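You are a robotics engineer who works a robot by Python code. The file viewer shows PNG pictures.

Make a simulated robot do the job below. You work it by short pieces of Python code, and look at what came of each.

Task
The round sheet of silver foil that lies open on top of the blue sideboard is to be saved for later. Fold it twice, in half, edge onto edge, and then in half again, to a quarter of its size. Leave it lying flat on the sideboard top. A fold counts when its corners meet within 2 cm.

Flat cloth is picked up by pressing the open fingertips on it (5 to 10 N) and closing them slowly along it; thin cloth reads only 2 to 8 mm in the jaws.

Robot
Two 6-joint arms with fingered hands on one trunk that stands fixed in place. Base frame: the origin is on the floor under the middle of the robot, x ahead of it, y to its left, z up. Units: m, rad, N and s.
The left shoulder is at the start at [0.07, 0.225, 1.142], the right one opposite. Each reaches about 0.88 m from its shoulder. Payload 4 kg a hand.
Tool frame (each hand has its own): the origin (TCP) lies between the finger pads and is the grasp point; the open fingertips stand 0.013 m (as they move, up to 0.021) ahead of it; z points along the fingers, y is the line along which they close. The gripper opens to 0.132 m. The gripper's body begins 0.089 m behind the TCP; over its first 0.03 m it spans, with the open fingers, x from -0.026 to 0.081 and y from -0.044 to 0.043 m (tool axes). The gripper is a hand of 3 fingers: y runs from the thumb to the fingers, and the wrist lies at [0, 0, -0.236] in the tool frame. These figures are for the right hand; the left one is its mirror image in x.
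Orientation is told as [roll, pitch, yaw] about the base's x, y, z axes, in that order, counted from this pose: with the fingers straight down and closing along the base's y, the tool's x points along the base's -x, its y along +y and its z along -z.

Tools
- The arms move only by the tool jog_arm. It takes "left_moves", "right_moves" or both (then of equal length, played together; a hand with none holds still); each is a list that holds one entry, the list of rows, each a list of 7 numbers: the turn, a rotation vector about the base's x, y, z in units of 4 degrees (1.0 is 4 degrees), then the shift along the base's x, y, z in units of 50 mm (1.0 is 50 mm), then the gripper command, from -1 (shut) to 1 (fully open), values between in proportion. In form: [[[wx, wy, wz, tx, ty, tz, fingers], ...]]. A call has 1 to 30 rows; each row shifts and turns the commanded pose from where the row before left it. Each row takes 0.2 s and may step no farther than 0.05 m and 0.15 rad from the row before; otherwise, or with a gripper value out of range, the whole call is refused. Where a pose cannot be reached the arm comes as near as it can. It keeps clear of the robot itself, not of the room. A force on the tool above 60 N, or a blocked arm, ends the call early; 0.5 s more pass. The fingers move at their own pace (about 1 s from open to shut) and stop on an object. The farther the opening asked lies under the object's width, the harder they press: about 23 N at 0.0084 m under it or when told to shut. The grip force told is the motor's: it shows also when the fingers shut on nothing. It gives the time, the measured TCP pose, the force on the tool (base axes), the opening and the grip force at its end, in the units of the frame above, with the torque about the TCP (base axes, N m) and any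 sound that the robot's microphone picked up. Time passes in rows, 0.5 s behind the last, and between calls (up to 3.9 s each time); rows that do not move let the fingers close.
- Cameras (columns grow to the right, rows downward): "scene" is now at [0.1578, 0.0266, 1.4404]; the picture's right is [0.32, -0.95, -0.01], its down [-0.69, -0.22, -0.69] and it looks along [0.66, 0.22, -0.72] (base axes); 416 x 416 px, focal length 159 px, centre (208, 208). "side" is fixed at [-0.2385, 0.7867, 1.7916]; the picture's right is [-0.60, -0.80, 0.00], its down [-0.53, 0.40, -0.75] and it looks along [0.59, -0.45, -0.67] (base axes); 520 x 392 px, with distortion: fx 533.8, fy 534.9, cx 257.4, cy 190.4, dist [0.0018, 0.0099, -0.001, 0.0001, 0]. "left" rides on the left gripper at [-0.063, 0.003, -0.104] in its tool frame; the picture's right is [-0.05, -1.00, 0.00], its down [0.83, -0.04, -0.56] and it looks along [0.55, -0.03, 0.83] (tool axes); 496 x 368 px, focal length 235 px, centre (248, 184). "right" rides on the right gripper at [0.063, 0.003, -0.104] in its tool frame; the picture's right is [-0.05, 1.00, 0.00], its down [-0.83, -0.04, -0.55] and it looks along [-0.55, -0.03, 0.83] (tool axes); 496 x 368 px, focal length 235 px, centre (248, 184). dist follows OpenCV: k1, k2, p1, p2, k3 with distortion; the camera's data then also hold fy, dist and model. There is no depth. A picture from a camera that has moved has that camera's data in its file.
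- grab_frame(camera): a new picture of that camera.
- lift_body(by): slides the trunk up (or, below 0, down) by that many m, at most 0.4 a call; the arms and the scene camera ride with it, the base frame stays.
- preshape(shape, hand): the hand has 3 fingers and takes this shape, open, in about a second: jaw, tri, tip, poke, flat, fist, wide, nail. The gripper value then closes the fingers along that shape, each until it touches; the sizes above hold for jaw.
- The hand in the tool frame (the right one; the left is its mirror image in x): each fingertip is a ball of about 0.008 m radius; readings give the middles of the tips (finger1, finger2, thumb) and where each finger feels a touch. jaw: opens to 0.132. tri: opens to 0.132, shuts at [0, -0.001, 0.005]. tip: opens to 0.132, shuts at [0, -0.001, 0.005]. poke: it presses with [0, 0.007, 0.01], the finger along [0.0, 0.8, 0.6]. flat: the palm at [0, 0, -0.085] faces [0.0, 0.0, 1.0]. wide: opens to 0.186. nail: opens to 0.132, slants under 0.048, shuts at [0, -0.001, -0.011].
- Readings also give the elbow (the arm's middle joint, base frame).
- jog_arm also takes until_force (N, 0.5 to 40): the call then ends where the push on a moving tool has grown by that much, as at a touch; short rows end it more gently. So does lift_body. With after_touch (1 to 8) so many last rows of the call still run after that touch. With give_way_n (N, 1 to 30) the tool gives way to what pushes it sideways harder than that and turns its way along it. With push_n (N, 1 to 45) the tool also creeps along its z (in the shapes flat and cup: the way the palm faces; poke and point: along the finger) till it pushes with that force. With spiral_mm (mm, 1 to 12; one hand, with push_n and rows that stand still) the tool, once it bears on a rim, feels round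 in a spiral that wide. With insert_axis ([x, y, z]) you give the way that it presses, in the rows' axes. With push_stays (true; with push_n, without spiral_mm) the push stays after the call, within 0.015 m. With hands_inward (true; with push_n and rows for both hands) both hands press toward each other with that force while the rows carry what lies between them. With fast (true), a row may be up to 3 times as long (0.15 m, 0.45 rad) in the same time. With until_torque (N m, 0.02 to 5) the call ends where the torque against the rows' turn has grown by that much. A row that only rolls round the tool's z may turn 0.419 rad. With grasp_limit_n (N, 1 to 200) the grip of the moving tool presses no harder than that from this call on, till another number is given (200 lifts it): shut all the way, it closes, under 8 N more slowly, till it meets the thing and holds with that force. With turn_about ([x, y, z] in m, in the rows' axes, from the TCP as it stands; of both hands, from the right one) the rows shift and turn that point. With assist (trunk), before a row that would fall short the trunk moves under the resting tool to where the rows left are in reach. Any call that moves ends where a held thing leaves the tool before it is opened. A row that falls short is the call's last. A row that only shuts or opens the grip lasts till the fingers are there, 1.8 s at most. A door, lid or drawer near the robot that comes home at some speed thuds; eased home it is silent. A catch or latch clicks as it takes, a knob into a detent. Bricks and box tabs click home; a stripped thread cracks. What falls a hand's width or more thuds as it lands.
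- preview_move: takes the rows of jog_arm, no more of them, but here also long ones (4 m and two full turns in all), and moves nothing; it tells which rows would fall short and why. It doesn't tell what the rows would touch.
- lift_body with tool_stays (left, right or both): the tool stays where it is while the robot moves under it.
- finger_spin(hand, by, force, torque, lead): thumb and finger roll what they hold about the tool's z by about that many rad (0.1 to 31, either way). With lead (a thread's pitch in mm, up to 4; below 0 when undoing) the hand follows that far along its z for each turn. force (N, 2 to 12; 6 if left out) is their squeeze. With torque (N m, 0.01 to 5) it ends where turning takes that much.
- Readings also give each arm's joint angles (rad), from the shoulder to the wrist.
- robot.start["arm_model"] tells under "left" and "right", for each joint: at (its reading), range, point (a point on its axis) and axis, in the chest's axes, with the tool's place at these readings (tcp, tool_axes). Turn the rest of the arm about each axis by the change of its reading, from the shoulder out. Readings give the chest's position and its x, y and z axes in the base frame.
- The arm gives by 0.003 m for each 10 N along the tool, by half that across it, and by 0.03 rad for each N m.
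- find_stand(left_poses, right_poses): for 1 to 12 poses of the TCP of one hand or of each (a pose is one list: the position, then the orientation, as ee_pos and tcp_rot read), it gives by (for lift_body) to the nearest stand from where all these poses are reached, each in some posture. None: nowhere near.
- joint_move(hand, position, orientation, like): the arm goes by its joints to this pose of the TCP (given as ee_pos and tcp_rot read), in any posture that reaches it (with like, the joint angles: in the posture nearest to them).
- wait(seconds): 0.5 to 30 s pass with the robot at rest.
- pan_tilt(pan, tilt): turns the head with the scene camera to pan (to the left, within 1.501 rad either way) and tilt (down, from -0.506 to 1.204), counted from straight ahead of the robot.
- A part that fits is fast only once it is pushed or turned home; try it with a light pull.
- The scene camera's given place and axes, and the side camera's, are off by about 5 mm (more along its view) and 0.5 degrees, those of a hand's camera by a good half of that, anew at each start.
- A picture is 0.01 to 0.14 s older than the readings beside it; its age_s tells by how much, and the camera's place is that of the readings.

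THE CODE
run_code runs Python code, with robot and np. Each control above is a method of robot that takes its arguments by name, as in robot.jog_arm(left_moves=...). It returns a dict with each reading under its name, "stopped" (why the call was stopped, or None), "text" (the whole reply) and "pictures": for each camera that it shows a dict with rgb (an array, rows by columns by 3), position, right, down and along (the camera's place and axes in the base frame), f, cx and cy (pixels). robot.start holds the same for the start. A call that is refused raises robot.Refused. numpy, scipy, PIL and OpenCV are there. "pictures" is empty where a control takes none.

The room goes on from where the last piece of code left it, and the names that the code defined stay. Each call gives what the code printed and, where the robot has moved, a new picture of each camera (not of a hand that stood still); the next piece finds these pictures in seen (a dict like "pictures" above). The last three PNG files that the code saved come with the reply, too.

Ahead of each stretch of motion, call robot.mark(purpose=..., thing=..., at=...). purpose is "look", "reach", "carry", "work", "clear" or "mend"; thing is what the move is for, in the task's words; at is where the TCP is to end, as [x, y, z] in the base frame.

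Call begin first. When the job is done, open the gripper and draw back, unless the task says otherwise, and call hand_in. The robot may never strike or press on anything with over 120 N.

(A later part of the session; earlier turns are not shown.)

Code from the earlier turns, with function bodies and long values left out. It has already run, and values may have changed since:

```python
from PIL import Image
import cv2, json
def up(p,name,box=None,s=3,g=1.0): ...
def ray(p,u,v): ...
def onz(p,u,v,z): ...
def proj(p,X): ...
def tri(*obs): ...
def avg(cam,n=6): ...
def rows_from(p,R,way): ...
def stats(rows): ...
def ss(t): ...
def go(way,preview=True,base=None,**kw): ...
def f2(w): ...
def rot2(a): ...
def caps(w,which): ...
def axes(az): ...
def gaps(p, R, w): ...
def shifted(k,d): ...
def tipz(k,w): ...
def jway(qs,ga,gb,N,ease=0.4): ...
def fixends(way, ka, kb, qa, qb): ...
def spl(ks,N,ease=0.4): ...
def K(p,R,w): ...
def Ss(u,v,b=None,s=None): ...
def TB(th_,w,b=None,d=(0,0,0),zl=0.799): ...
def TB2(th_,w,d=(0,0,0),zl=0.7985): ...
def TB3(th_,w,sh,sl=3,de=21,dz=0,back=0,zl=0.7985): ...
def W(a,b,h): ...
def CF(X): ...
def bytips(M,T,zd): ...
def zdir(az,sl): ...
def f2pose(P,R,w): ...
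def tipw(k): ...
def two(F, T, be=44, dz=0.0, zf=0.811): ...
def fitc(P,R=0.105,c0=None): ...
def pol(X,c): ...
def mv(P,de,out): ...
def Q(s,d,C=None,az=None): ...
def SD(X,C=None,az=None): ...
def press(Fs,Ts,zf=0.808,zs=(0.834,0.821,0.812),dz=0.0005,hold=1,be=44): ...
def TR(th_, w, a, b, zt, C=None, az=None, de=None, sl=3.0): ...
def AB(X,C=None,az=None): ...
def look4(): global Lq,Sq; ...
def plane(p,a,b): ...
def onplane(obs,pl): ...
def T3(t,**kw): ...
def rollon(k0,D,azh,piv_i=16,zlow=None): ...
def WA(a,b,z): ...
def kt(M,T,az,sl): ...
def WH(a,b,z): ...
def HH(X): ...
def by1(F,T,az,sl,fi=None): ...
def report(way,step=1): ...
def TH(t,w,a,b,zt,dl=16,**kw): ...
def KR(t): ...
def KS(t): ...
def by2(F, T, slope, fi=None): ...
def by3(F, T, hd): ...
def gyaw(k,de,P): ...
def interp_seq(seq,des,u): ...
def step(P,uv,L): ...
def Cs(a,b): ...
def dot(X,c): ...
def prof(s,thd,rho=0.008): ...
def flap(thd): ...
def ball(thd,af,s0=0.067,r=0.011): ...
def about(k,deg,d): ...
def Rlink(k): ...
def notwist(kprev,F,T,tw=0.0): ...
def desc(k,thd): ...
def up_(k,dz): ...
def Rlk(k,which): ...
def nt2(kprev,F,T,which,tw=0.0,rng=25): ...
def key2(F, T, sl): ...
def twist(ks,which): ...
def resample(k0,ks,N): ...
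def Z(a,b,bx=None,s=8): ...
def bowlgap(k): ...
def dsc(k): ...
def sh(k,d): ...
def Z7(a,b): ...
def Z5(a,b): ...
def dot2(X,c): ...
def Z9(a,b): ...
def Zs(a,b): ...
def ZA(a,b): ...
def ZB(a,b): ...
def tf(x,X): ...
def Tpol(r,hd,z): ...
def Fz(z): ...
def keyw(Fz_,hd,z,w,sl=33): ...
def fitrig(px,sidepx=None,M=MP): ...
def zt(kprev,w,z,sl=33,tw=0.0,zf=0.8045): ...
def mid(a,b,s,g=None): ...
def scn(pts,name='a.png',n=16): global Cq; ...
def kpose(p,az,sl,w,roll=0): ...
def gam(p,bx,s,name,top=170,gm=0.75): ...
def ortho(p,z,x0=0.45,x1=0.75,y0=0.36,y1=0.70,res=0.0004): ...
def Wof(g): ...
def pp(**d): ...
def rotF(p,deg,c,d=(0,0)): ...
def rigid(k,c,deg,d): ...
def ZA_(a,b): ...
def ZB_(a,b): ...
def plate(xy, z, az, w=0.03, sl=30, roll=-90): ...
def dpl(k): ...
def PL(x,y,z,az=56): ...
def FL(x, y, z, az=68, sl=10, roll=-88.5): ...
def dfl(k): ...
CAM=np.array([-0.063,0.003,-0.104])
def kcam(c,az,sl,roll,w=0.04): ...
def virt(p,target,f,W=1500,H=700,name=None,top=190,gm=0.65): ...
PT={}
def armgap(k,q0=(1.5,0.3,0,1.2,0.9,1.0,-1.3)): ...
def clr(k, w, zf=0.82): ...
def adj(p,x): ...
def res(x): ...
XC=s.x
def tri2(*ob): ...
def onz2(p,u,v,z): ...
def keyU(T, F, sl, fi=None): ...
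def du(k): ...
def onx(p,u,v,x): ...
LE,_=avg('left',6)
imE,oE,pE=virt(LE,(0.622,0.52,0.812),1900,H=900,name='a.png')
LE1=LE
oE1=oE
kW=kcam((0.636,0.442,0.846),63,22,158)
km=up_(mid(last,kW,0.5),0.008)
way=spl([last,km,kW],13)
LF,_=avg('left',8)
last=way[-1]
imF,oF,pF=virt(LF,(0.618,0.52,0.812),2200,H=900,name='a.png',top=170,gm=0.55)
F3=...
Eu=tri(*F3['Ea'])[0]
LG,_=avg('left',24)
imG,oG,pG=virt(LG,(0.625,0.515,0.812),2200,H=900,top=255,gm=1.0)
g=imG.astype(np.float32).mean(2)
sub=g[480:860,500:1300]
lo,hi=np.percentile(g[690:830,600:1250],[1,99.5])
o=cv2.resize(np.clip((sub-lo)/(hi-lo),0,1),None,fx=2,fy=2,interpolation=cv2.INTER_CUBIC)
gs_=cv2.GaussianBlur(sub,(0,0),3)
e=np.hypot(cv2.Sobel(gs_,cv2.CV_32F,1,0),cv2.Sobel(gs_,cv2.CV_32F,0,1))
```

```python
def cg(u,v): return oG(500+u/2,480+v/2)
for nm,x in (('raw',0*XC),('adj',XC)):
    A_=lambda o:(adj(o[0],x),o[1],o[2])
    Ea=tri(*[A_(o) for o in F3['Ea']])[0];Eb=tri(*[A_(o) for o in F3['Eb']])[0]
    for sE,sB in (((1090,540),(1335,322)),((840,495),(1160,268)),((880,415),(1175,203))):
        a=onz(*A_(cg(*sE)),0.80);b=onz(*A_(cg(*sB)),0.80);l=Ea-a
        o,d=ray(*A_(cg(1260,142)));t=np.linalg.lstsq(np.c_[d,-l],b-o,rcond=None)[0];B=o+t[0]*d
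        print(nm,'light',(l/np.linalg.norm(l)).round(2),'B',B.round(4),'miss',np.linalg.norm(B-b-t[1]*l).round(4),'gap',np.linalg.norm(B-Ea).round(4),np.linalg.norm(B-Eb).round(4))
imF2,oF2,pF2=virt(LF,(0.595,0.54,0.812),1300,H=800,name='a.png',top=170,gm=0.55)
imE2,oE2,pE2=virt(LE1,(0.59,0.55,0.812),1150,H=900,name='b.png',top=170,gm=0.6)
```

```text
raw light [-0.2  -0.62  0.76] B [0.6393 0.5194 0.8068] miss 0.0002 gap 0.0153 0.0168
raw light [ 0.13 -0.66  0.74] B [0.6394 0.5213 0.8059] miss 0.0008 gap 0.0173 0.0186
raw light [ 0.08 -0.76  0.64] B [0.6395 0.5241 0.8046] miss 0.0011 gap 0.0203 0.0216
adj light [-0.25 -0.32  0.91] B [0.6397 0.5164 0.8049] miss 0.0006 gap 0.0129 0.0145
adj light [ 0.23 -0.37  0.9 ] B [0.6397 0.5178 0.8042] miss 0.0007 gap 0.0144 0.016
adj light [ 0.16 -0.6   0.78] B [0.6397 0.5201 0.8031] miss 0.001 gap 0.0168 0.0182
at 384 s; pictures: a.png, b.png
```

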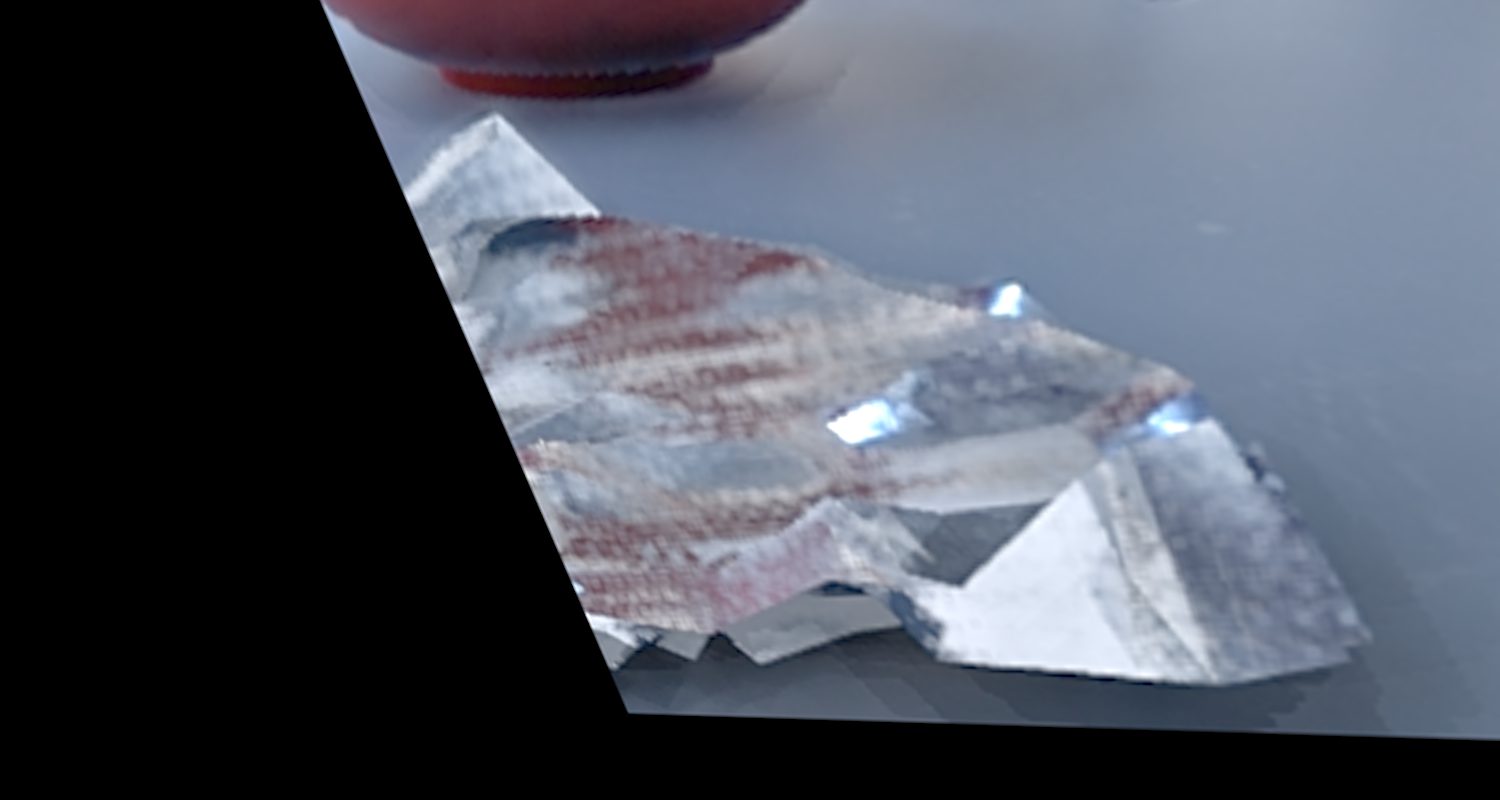

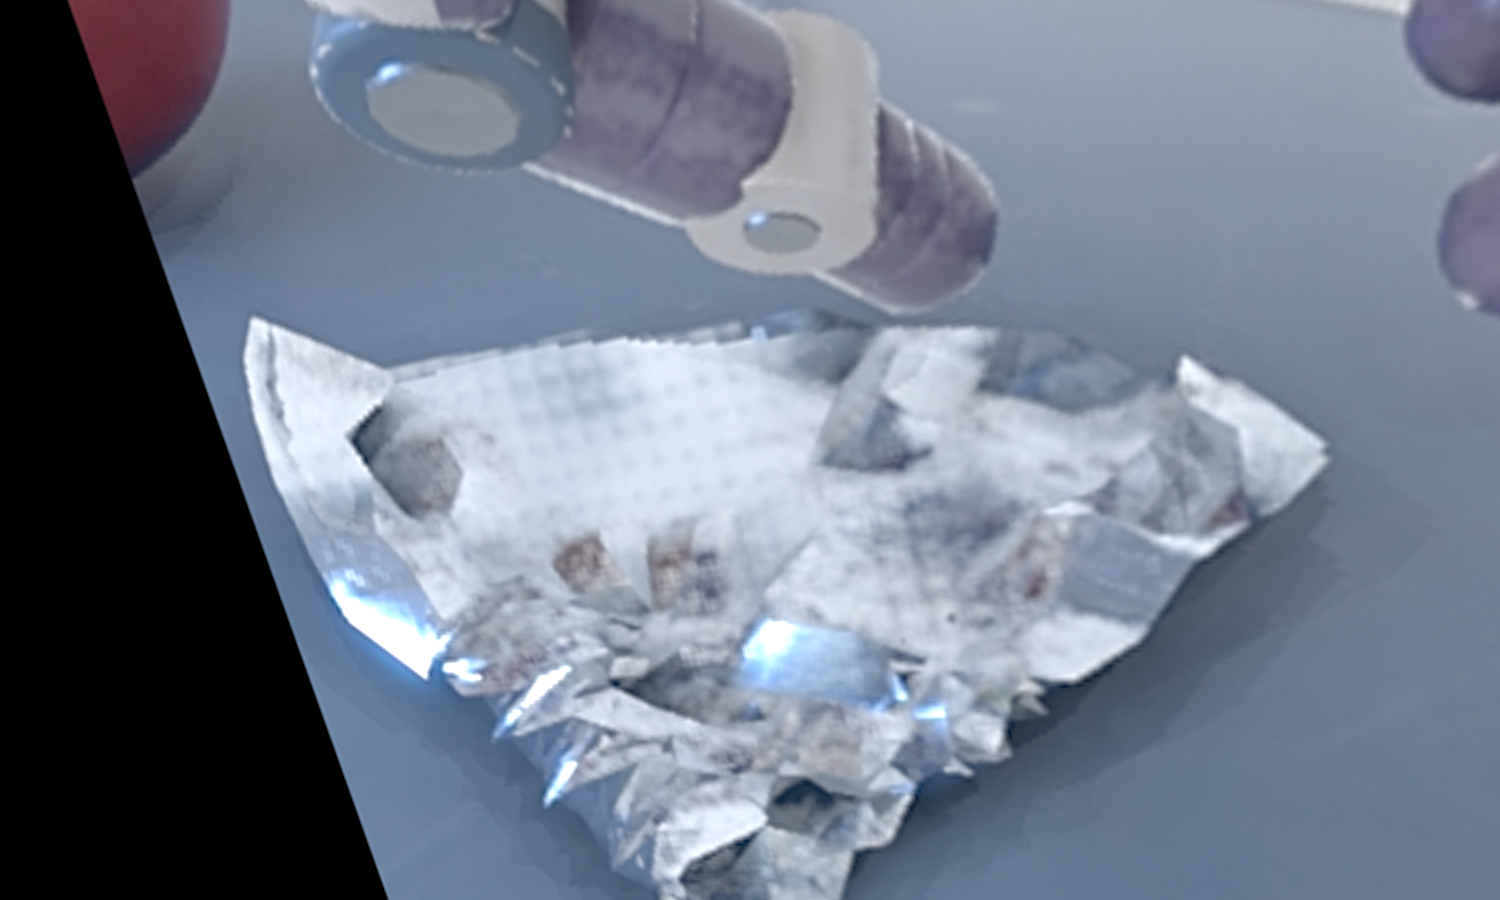

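```python
k1=(last[0]+[-0.001,0.004,0.035],last[1],last[2])
robot.mark(purpose="clear",thing="folded foil",at=k1[0].tolist())
way=[mid(last,k1,s) for s in (0.15,0.45,0.8,1)]
print(armgap(k1),gaps(k1[0],k1[1],0.04))
r=go(way,base=last[:2]);last=way[-1]
LH,_=avg('left',12);print(LH['position'])
imH,oH,pH=virt(LH,(0.625,0.515,0.812),2400,H=900,name='a.png',top=170,gm=0.55);up(LH,'b.png',s=2.8,g=1.6)
```

```text
(array([ 1.57,  0.29,  0.  ,  1.09,  1.03,  0.9 , -1.61]), np.float64(0.0), np.float64(0.098)) ([0.085, 0.105, 0.09, 0.087, 0.043, 0.109], 0.05)
stopped: None
time 385.6; ee_pos [0.6644, 0.5633, 0.8945]; tcp_rot [0.749, 1.041, -1.207]; wrist_force [-0.9, 1.1, 0.2]; torque [0.03, 0.0, -0.03]; width 0.0388; grasp_force 0.0; fingertips [[-0.0118, 0.0279, 0.0069], [0.0122, 0.0283, 0.0057], [0.0003, -0.0288, 0.0047]]; joint angles [1.56, 0.286, 0.0, 1.07, 1.049, 0.899, -1.625]; chest position [0.023, 0.0001, 1.2915]
tips [[0.6943, 0.5554, 0.8914], [0.6898, 0.5656, 0.9127], [0.6405, 0.5757, 0.8831]]
  > left joints allow a turn about the tool's z of: [1.222, -4.712]
[0.6347 0.4444 0.8809]
at 386 s; pictures: scene, left, side, a.png, b.png
```

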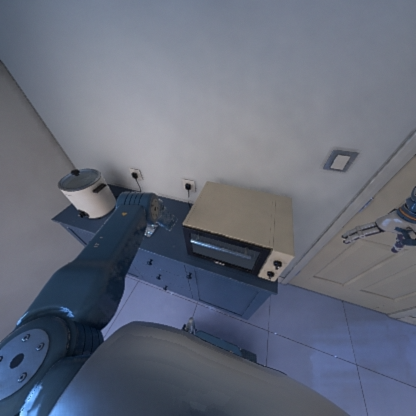

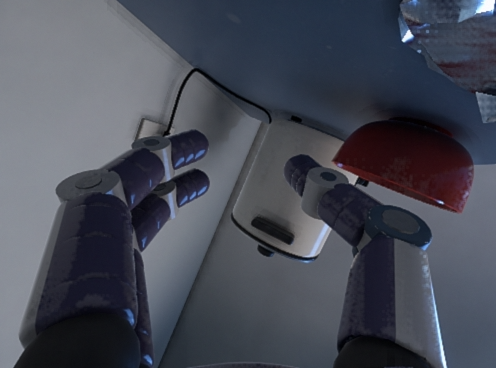

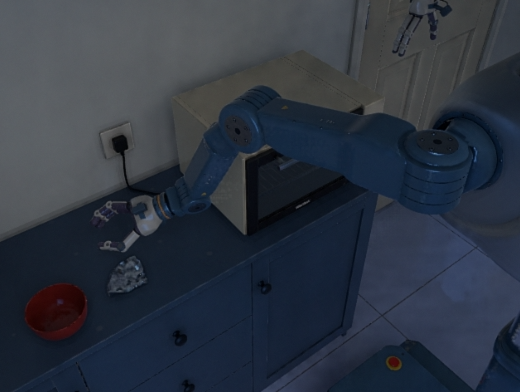

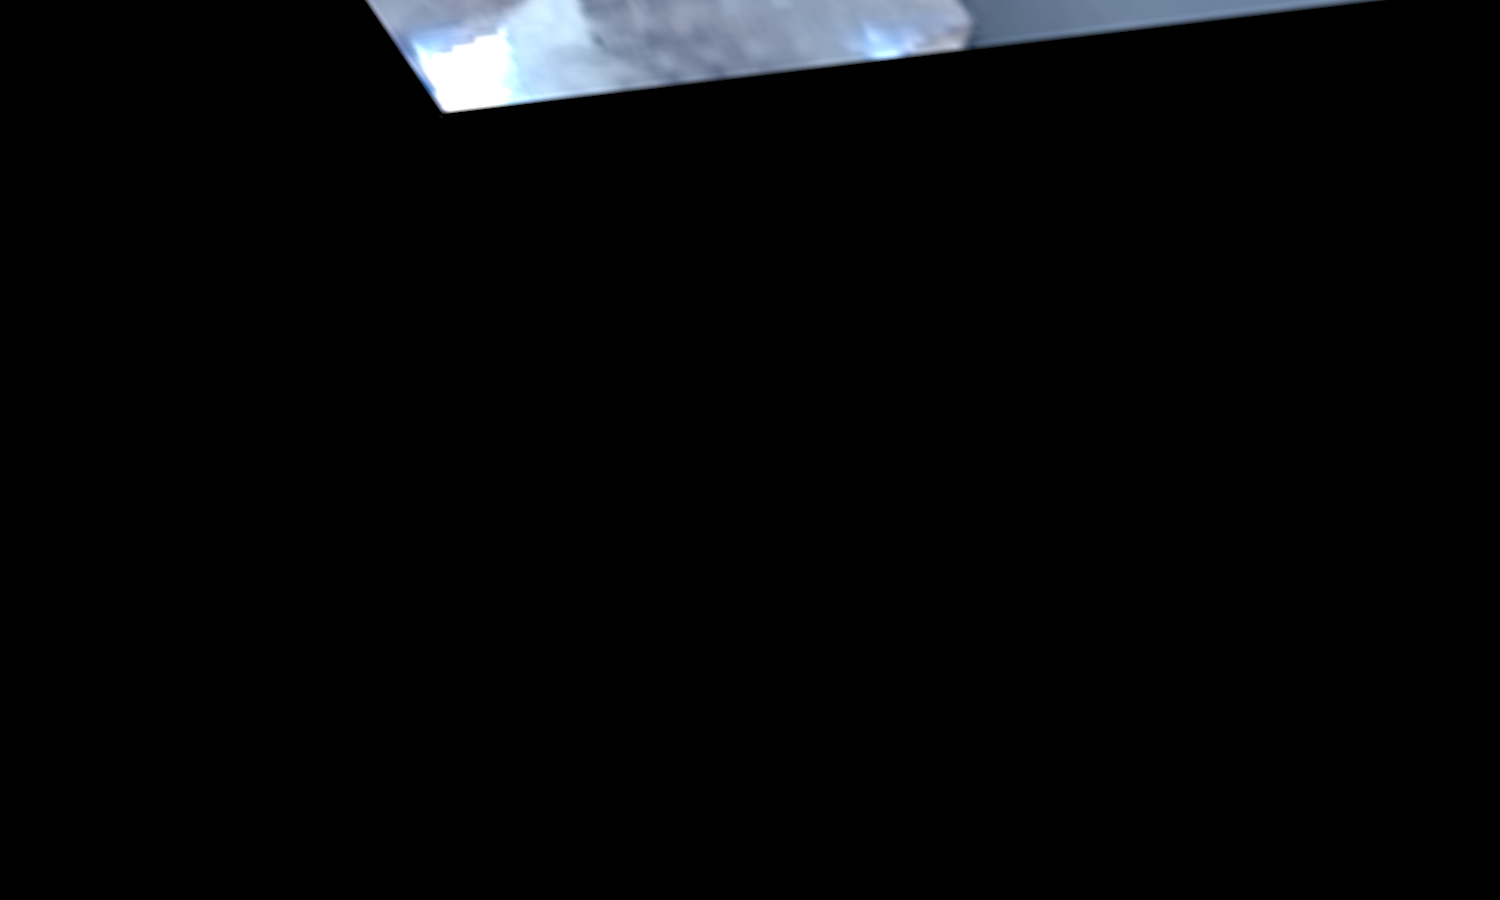

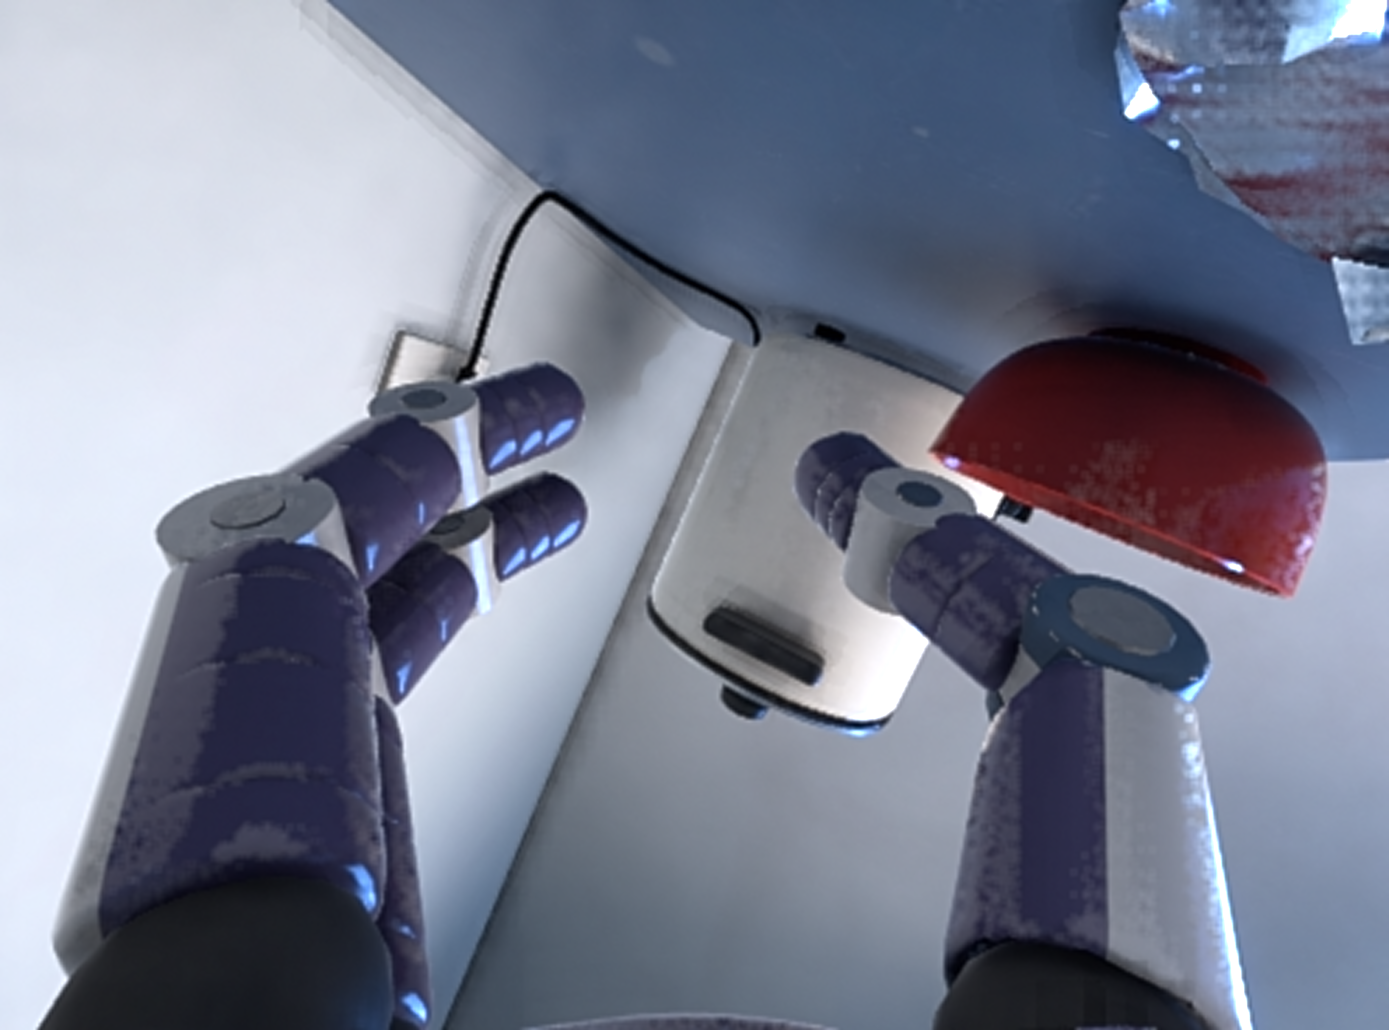

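```python
def camuv(k,X):
    o=k[0]+k[1]@CAM;Rc=k[1];al=Rc@np.array([0.55,-0.03,0.83]);rt=Rc@np.array([-0.05,-1,0]);dn=Rc@np.array([0.83,-0.04,-0.56])
    return (np.array([248,184])+235*np.array([(X-o)@rt,(X-o)@dn])/((X-o)@al)).round().tolist()
Bq=np.array([0.6395,0.518,0.805])
for c,az,sl,ro in (((0.648,0.452,0.91),60,32,112),((0.645,0.455,0.92),58,34,100),((0.645,0.455,0.915),58,36,115),((0.64,0.46,0.93),55,34,90)):
    k=kcam(c,az,sl,ro);print(k[0].round(3),armgap(k,(1.6,0.3,0,1.1,0.9,0.9,-0.7)),gaps(k[0],k[1],0.04),clr(k,0.04),camuv(k,PT['Ea']),camuv(k,Bq))
```

```text
[0.646 0.568 0.873] (array([ 1.64,  0.37,  0.  ,  1.2 ,  0.94,  0.73, -0.8 ]), np.float64(0.0), np.float64(0.126)) ([0.08, 0.088, 0.056, 0.076, 0.065, 0.113], 0.078) [0.88, 0.888, 0.837] [463.0, 78.0] [426.0, 80.0]
[0.64  0.565 0.868] (array([ 1.67,  0.39,  0.  ,  1.25,  0.87,  0.7 , -0.56]), np.float64(0.0), np.float64(0.133)) ([0.079, 0.082, 0.053, 0.078, 0.077, 0.114], 0.083) [0.879, 0.882, 0.832] [441.0, 107.0] [409.0, 105.0]
[0.648 0.569 0.873] (array([ 1.68,  0.41,  0.  ,  1.22,  0.93,  0.65, -0.9 ]), np.float64(0.0), np.float64(0.141)) ([0.079, 0.087, 0.063, 0.083, 0.071, 0.123], 0.092) [0.879, 0.887, 0.841] [457.0, 56.0] [420.0, 64.0]
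[0.637 0.565 0.869] (array([ 1.69,  0.42,  0.  ,  1.29,  0.76,  0.71, -0.33]), np.float64(0.0), np.float64(0.14)) ([0.082, 0.082, 0.053, 0.083, 0.09, 0.114], 0.09) [0.882, 0.882, 0.833] [438.0, 124.0] [407.0, 121.0]
at 386 s; pictures: none, as the robot has not moved
```

```python
kI=kcam((0.642,0.452,0.952),54,36,88)
print(kI[0].round(3),armgap(kI,(1.6,0.3,0,1.1,0.9,0.9,-0.4)),gaps(kI[0],kI[1],0.04),clr(kI,0.04),camuv(kI,PT['Ea']),camuv(kI,Bq))
way=[mid(last,kI,0.7*i/10+0.3*ss(i/10)) for i in range(1,11)]
print(stats(rows_from(*last[:2],way)),[clr(k,0.04)[2] for k in way],[gaps(k[0],k[1],0.04)[1] for k in way])
robot.mark(purpose="clear",thing="folded foil",at=kI[0].tolist())
r=go(way,base=last[:2]);last=way[-1]
LI,_=avg('left',16);print(LI['position'])
imI,oI,pI=virt(LI,(0.625,0.52,0.812),3600,H=900,name='a.png',top=170,gm=0.55);up(LI,'b.png',s=2.8,g=1.6)
```

```text
[0.639 0.555 0.887] (array([ 1.77,  0.43,  0.  ,  1.37,  0.76,  0.69, -0.34]), np.float64(0.0), np.float64(0.139)) ([0.099, 0.098, 0.073, 0.103, 0.112, 0.137], 0.085) [0.899, 0.898, 0.851] [422.0, 131.0] [397.0, 128.0]
n 10 max turn 0.134 max step 0.0033 [0.873, 0.869, 0.865, 0.862, 0.858, 0.856, 0.854, 0.852, 0.851, 0.851] [0.052, 0.054, 0.056, 0.059, 0.063, 0.068, 0.073, 0.077, 0.081, 0.085]
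stopped: None
time 388.7; ee_pos [0.6378, 0.5558, 0.885]; tcp_rot [0.936, -0.023, -0.602]; wrist_force [0.5, -0.1, 0.0]; torque [0.0, 0.01, -0.03]; width 0.0388; grasp_force 0.1; fingertips [[-0.0118, 0.0279, 0.0069], [0.0122, 0.0283, 0.0057], [0.0003, -0.0288, 0.0047]]; joint angles [1.758, 0.429, 0.0, 1.354, 0.787, 0.682, -0.358]; chest position [0.0229, 0.0002, 1.2915]
tips [[0.6597, 0.5676, 0.9036], [0.6395, 0.5806, 0.9041], [0.6305, 0.5447, 0.859]]
  > left joints allow a turn about the tool's z of: [2.443, -3.316]
[0.6411 0.4515 0.9508]
at 389 s; pictures: scene, left, side, a.png, b.png
```

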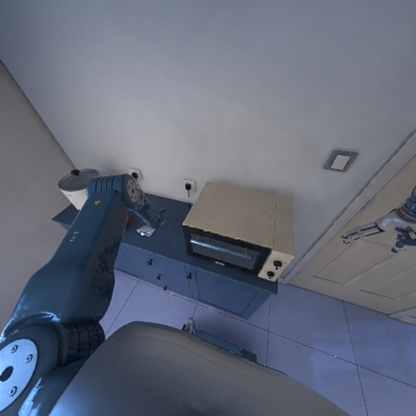

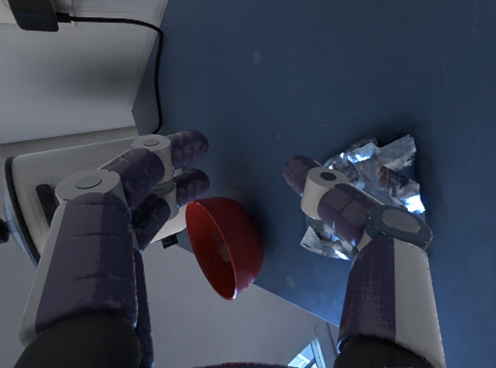

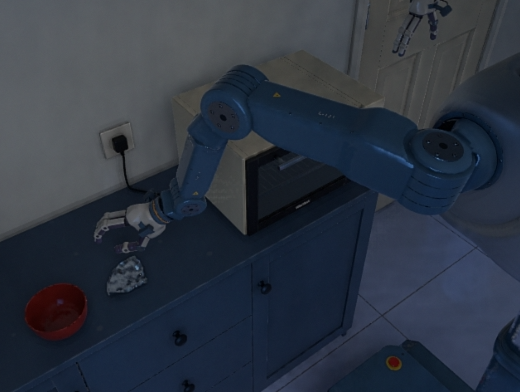

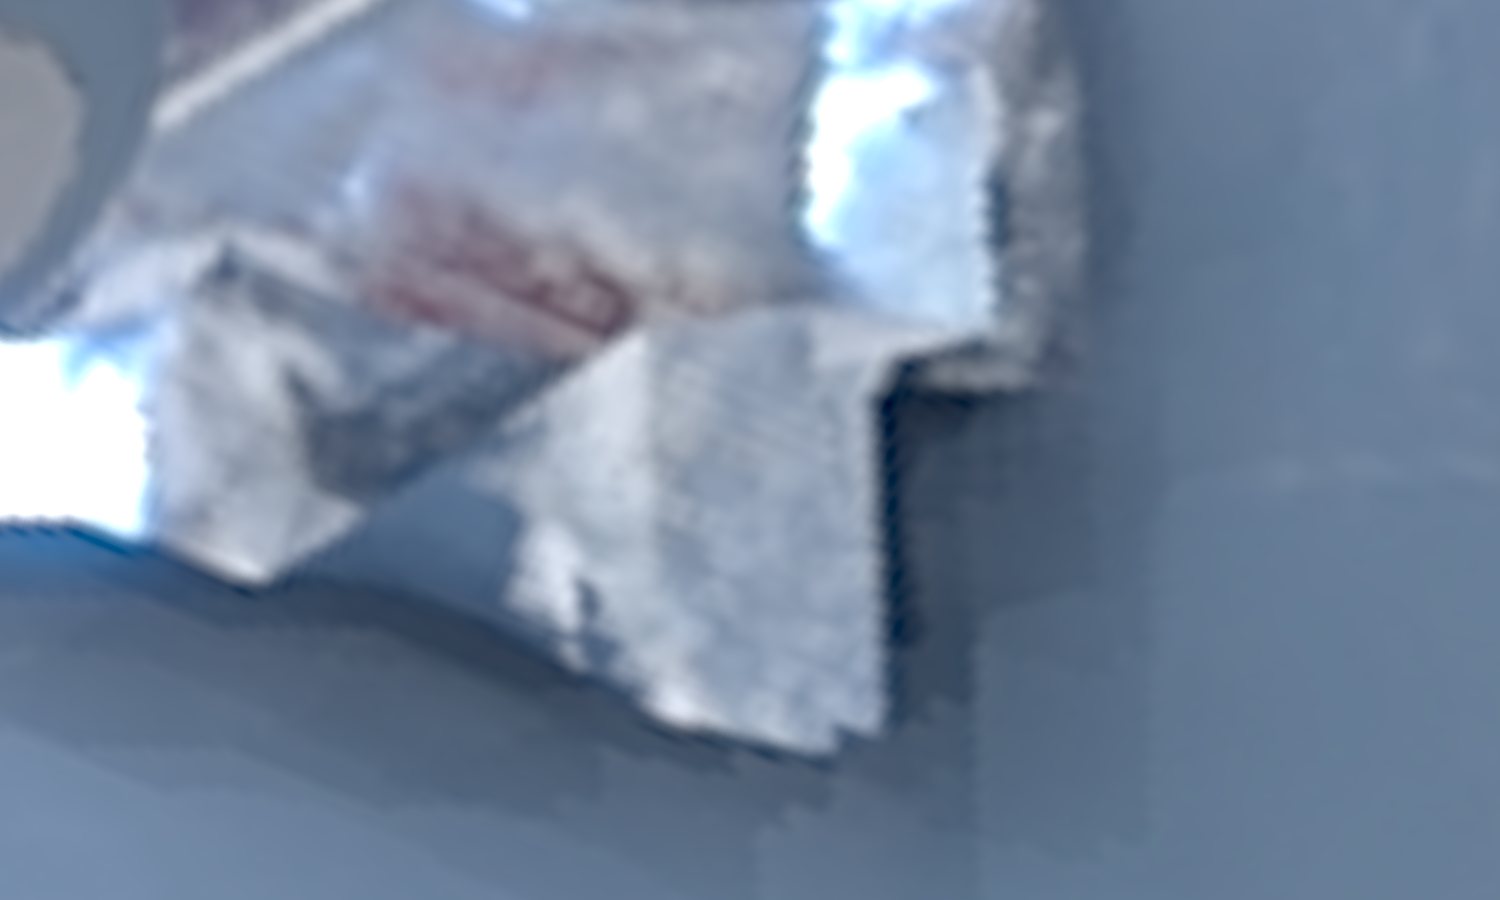

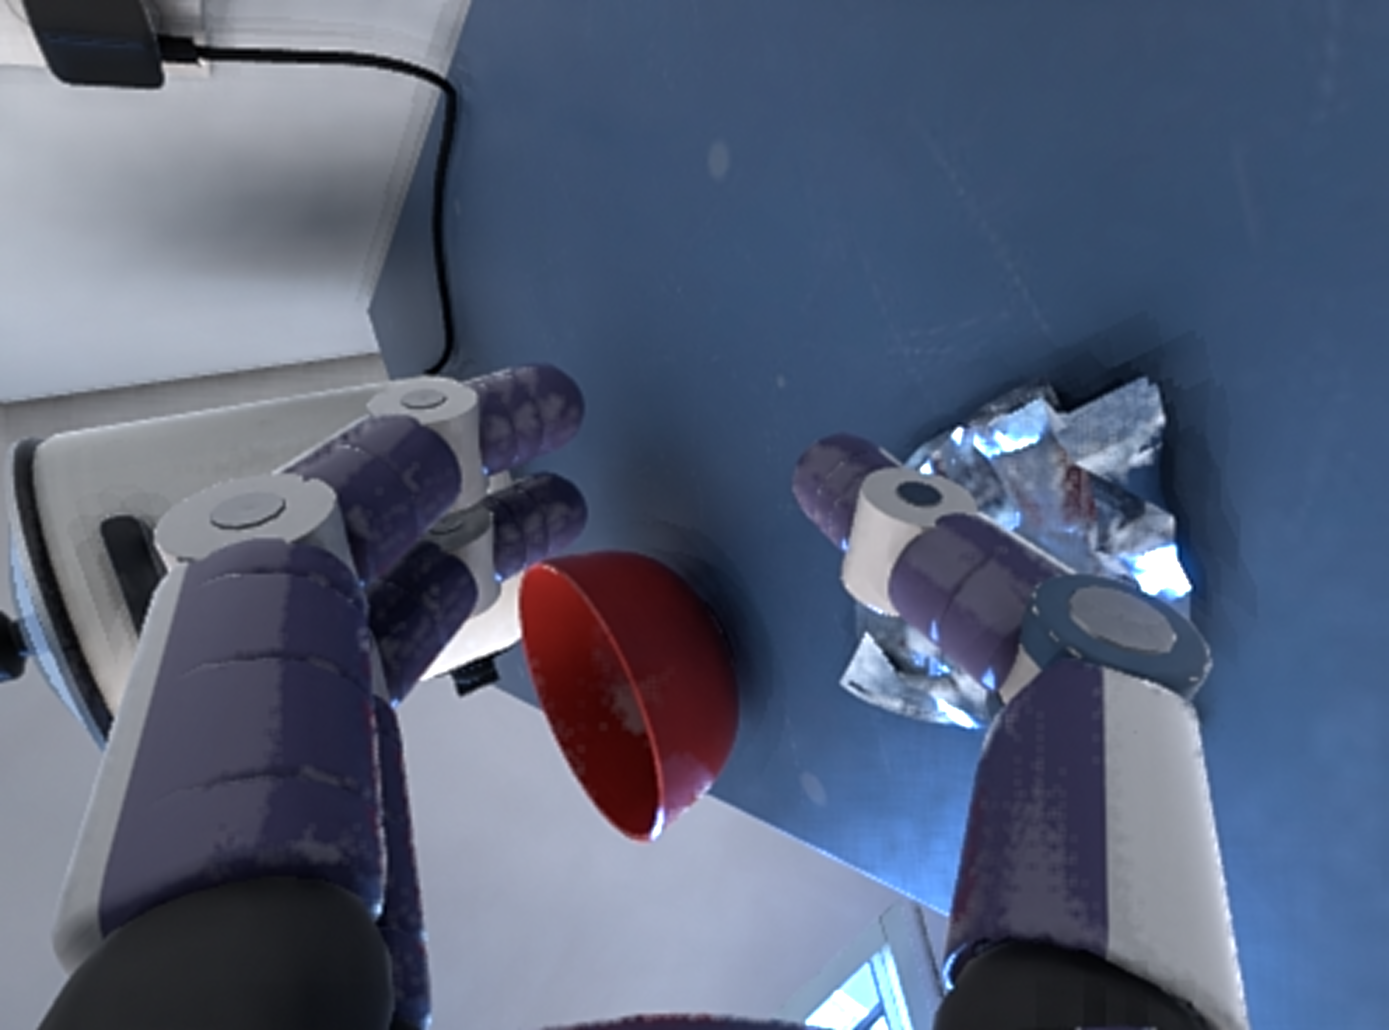

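```python
F4={'Ea':[oG(980,612),oI(884,735)],'Eb':[oG(925,635),oI(835,755)],'B':[oG(1128,550),oI(1088,385)],'e2':[oG(708,674),oI(660,718)],'wv':[oG(1030,398),oI(995,335)],'top':[oG(910,280),oI(885,375)],'wt':[oG(975,235),oI(985,65)]}
for nm,f in (('raw',tri),('adj',tri2)):
    Q={n:f(*o) for n,o in F4.items()}
    for n,(X,e) in Q.items(): print(nm,n,X.round(4),np.round(e,4))
    print(nm,'gap',np.linalg.norm(Q['Ea'][0]-Q['B'][0]).round(4),np.linalg.norm(Q['Eb'][0]-Q['B'][0]).round(4))
imI,oI2,pI2=virt(LI,(0.628,0.53,0.81),4200,W=1200,H=1400,name='a.png',top=130,gm=0.7)
```

```text
raw Ea [0.6337 0.5097 0.8087] [0.0004 0.0004]
raw Eb [0.6318 0.5085 0.8082] [0.0004 0.0004]
raw B [0.639  0.5326 0.8006] [0.0006 0.0006]
raw e2 [0.6239 0.5097 0.8053] [0.0005 0.0005]
raw wv [0.6345 0.5297 0.8089] [0.0004 0.0004]
raw top [0.6302 0.5226 0.8164] [0.0001 0.0001]
raw wt [0.6313 0.5414 0.8124] [0.0003 0.0003]
raw gap 0.0249 0.0263
adj Ea [0.6347 0.5053 0.8073] [0.0002 0.0002]
adj Eb [0.6328 0.504  0.8068] [0.0002 0.0002]
adj B [0.6397 0.5286 0.7989] [0. 0.]
adj e2 [0.6247 0.5049 0.8037] [0. 0.]
adj wv [0.635  0.5258 0.8072] [0.0002 0.0002]
adj top [0.6306 0.5187 0.8148] [0.0007 0.0007]
adj wt [0.6313 0.5379 0.8105] [0.0003 0.0003]
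adj gap 0.0254 0.0268
at 389 s; pictures: a.png
```

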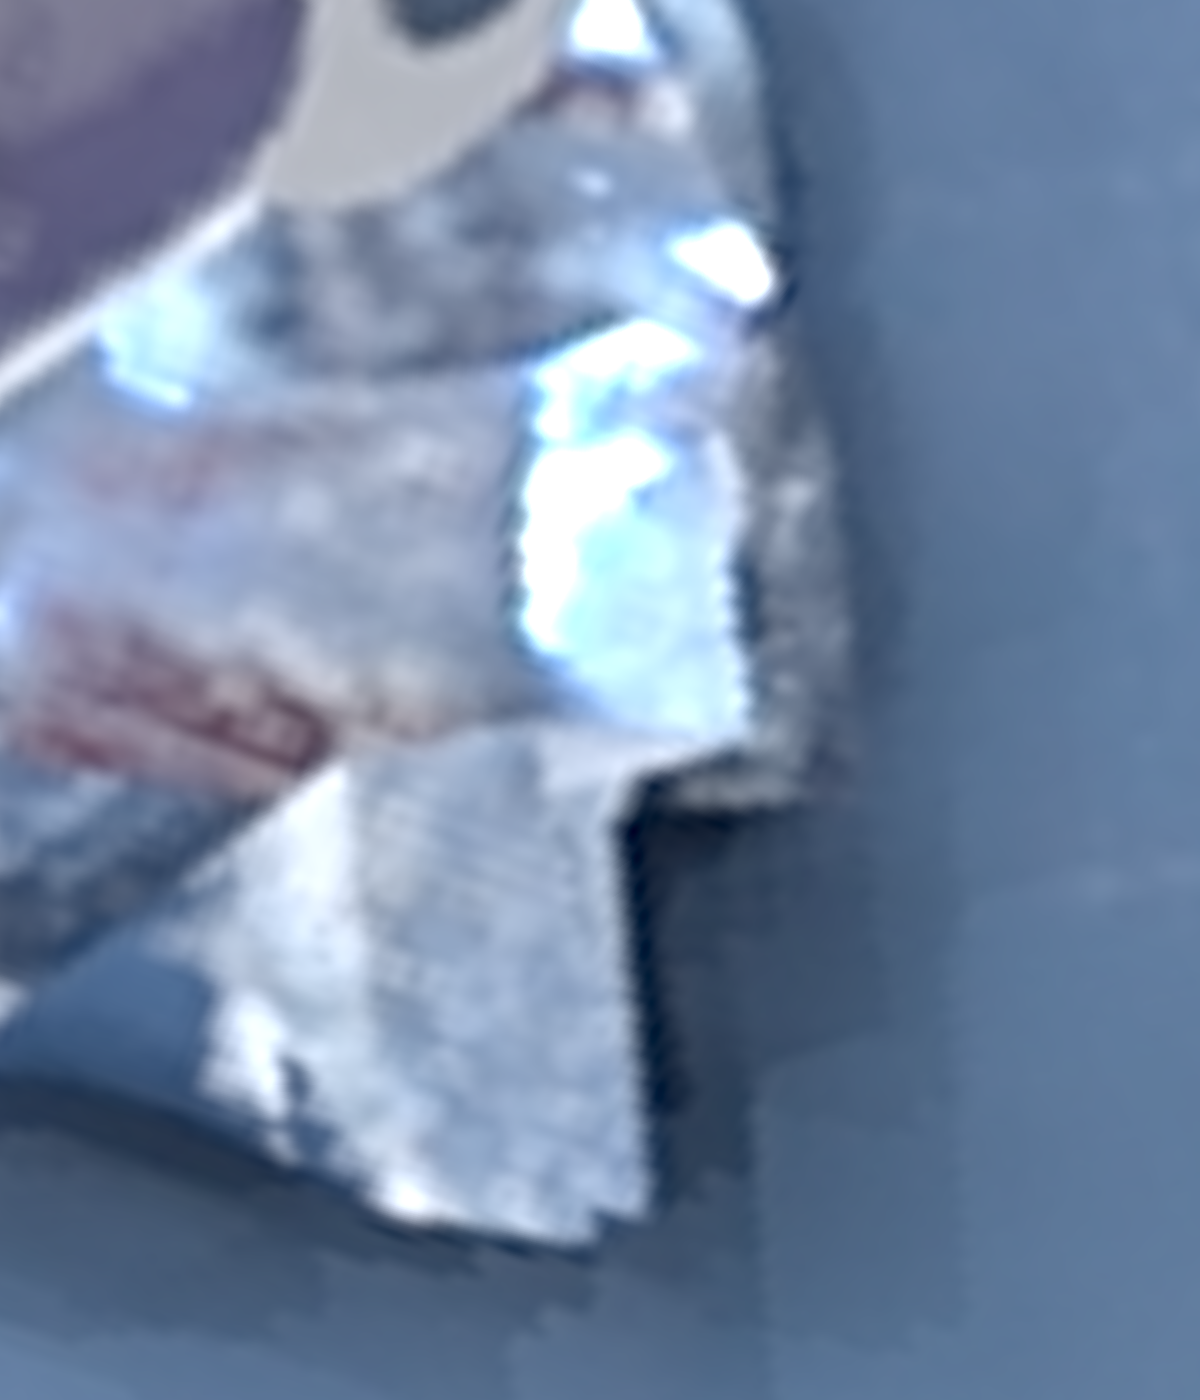

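```python
def keyN(F,T,sl=48): return keyU(T,F,sl,fi=f2)
def dn_(k):
    w=Wof(k[2]);z=k[1][:,2]
    print('w',round(w,4),'az',np.degrees(np.arctan2(z[1],z[0])).round(1),'tips',tipw(k).round(4).tolist(),armgap(k,(1.8,0.7,0,1.4,-0.7,0.5,1.9))[:2],gaps(k[0],k[1],w),'cam',(k[0]+k[1]@CAM).round(3))
FP=np.array([0.624,0.556,0.8095])
k0=keyN(FP,(0.630,0.495,0.8088));dn_(k0);dn_(keyN(FP,(0.629,0.526,0.8088)))
kH=up_(k0,0.024)
km=up_(mid(last,kH,0.5),0.014)
way=spl([last,km,kH],17)
print(stats(rows_from(*last[:2],way)),[min(clr(k,Wof(k[2]))) for k in way])
robot.mark(purpose="mend",thing="flap corner of the folded foil",at=k0[0].tolist())
r=go(way,base=last[:2]);last=way[-1]
LJ,_=avg('left',8);up(LJ,'b.png',s=2.8,g=1.6)
def top_(p,name,z=0.808,box=(0.595,0.665,0.48,0.58),res=0.00007,top=170):
    x0,x1,y0,y1=box;xs=np.arange(x1,x0,-res);ys=np.arange(y1,y0,-res);X,Y=np.meshgrid(xs,ys,indexing='ij')
    uv=proj(p,np.c_[X.ravel(),Y.ravel(),np.full(X.size,z)]).reshape(X.shape+(2,)).astype(np.float32)
    im=(np.clip(cv2.remap(np.asarray(p['rgb'],np.float32),uv[...,0],uv[...,1],cv2.INTER_CUBIC)/top,0,1)**0.6*255).astype(np.uint8)
    for x in np.arange(np.ceil(x0*100)/100,x1,0.01): v=int((x1-x)/res);cv2.line(im,(0,v),(25,v),(255,255,0),1);cv2.putText(im,'%.2f'%x,(28,v+5),0,0.5,(255,255,0),1)
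    for y in np.arange(np.ceil(y0*100)/100,y1,0.01): u=int((y1-y)/res);cv2.line(im,(u,0),(u,25),(255,255,0),1);cv2.putText(im,'%.2f'%y,(u-18,42),0,0.5,(255,255,0),1)
    Image.fromarray(im).save(name)
    def ob(u,v):
        w=proj(p,np.array([[x1-v*res,y1-u*res,z]]))[0];return (p,w[0],w[1])
    return ob
oJ=top_(LJ,'a.png');print(LJ['position'])
```

```text
w 0.0431 az 7.7 tips [[0.642, 0.5529, 0.8251], [0.624, 0.556, 0.8095], [0.63, 0.495, 0.8088]] (array([ 1.66,  0.66,  0.  ,  1.25, -0.87,  0.41,  1.72]), np.float64(0.0)) ([0.017, 0.002, 0.042, 0.059, 0.11, 0.093], 0.2) cam [0.607 0.511 0.936]
w 0.0109 az 13.8 tips [[0.642, 0.549, 0.8238], [0.624, 0.556, 0.8095], [0.629, 0.526, 0.8088]] (array([ 1.66,  0.66,  0.  ,  1.24, -0.69,  0.39,  1.4 ]), np.float64(0.0)) ([0.016, 0.002, 0.034, 0.053, 0.102, 0.093], 0.197) cam [0.608 0.507 0.932]
n 17 max turn 0.068 max step 0.0053 [0.852, 0.852, 0.853, 0.853, 0.853, 0.853, 0.852, 0.851, 0.849, 0.846, 0.843, 0.84, 0.836, 0.833, 0.83, 0.827, 0.825]
stopped: None
time 392.9; ee_pos [0.6278, 0.526, 0.8389]; tcp_rot [0.194, -0.7, -0.17]; wrist_force [-0.3, 0.5, -0.7]; torque [-0.03, -0.01, 0.0]; width 0.0415; grasp_force 0.0; fingertips [[-0.012, 0.0289, 0.0059], [0.0122, 0.0293, 0.0058], [0.0, -0.0306, 0.0034]]; joint angles [1.744, 0.705, 0.0, 1.302, -0.918, 0.365, 1.717]; chest position [0.0228, 0.0002, 1.2915]
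tips [[0.642, 0.5535, 0.8465], [0.6237, 0.557, 0.831], [0.6287, 0.496, 0.8318]]
  > left joints allow a turn about the tool's z of: [4.887, -1.047]
[0.6075 0.5131 0.9581]
at 393 s; pictures: scene, left, side, b.png, a.png
```

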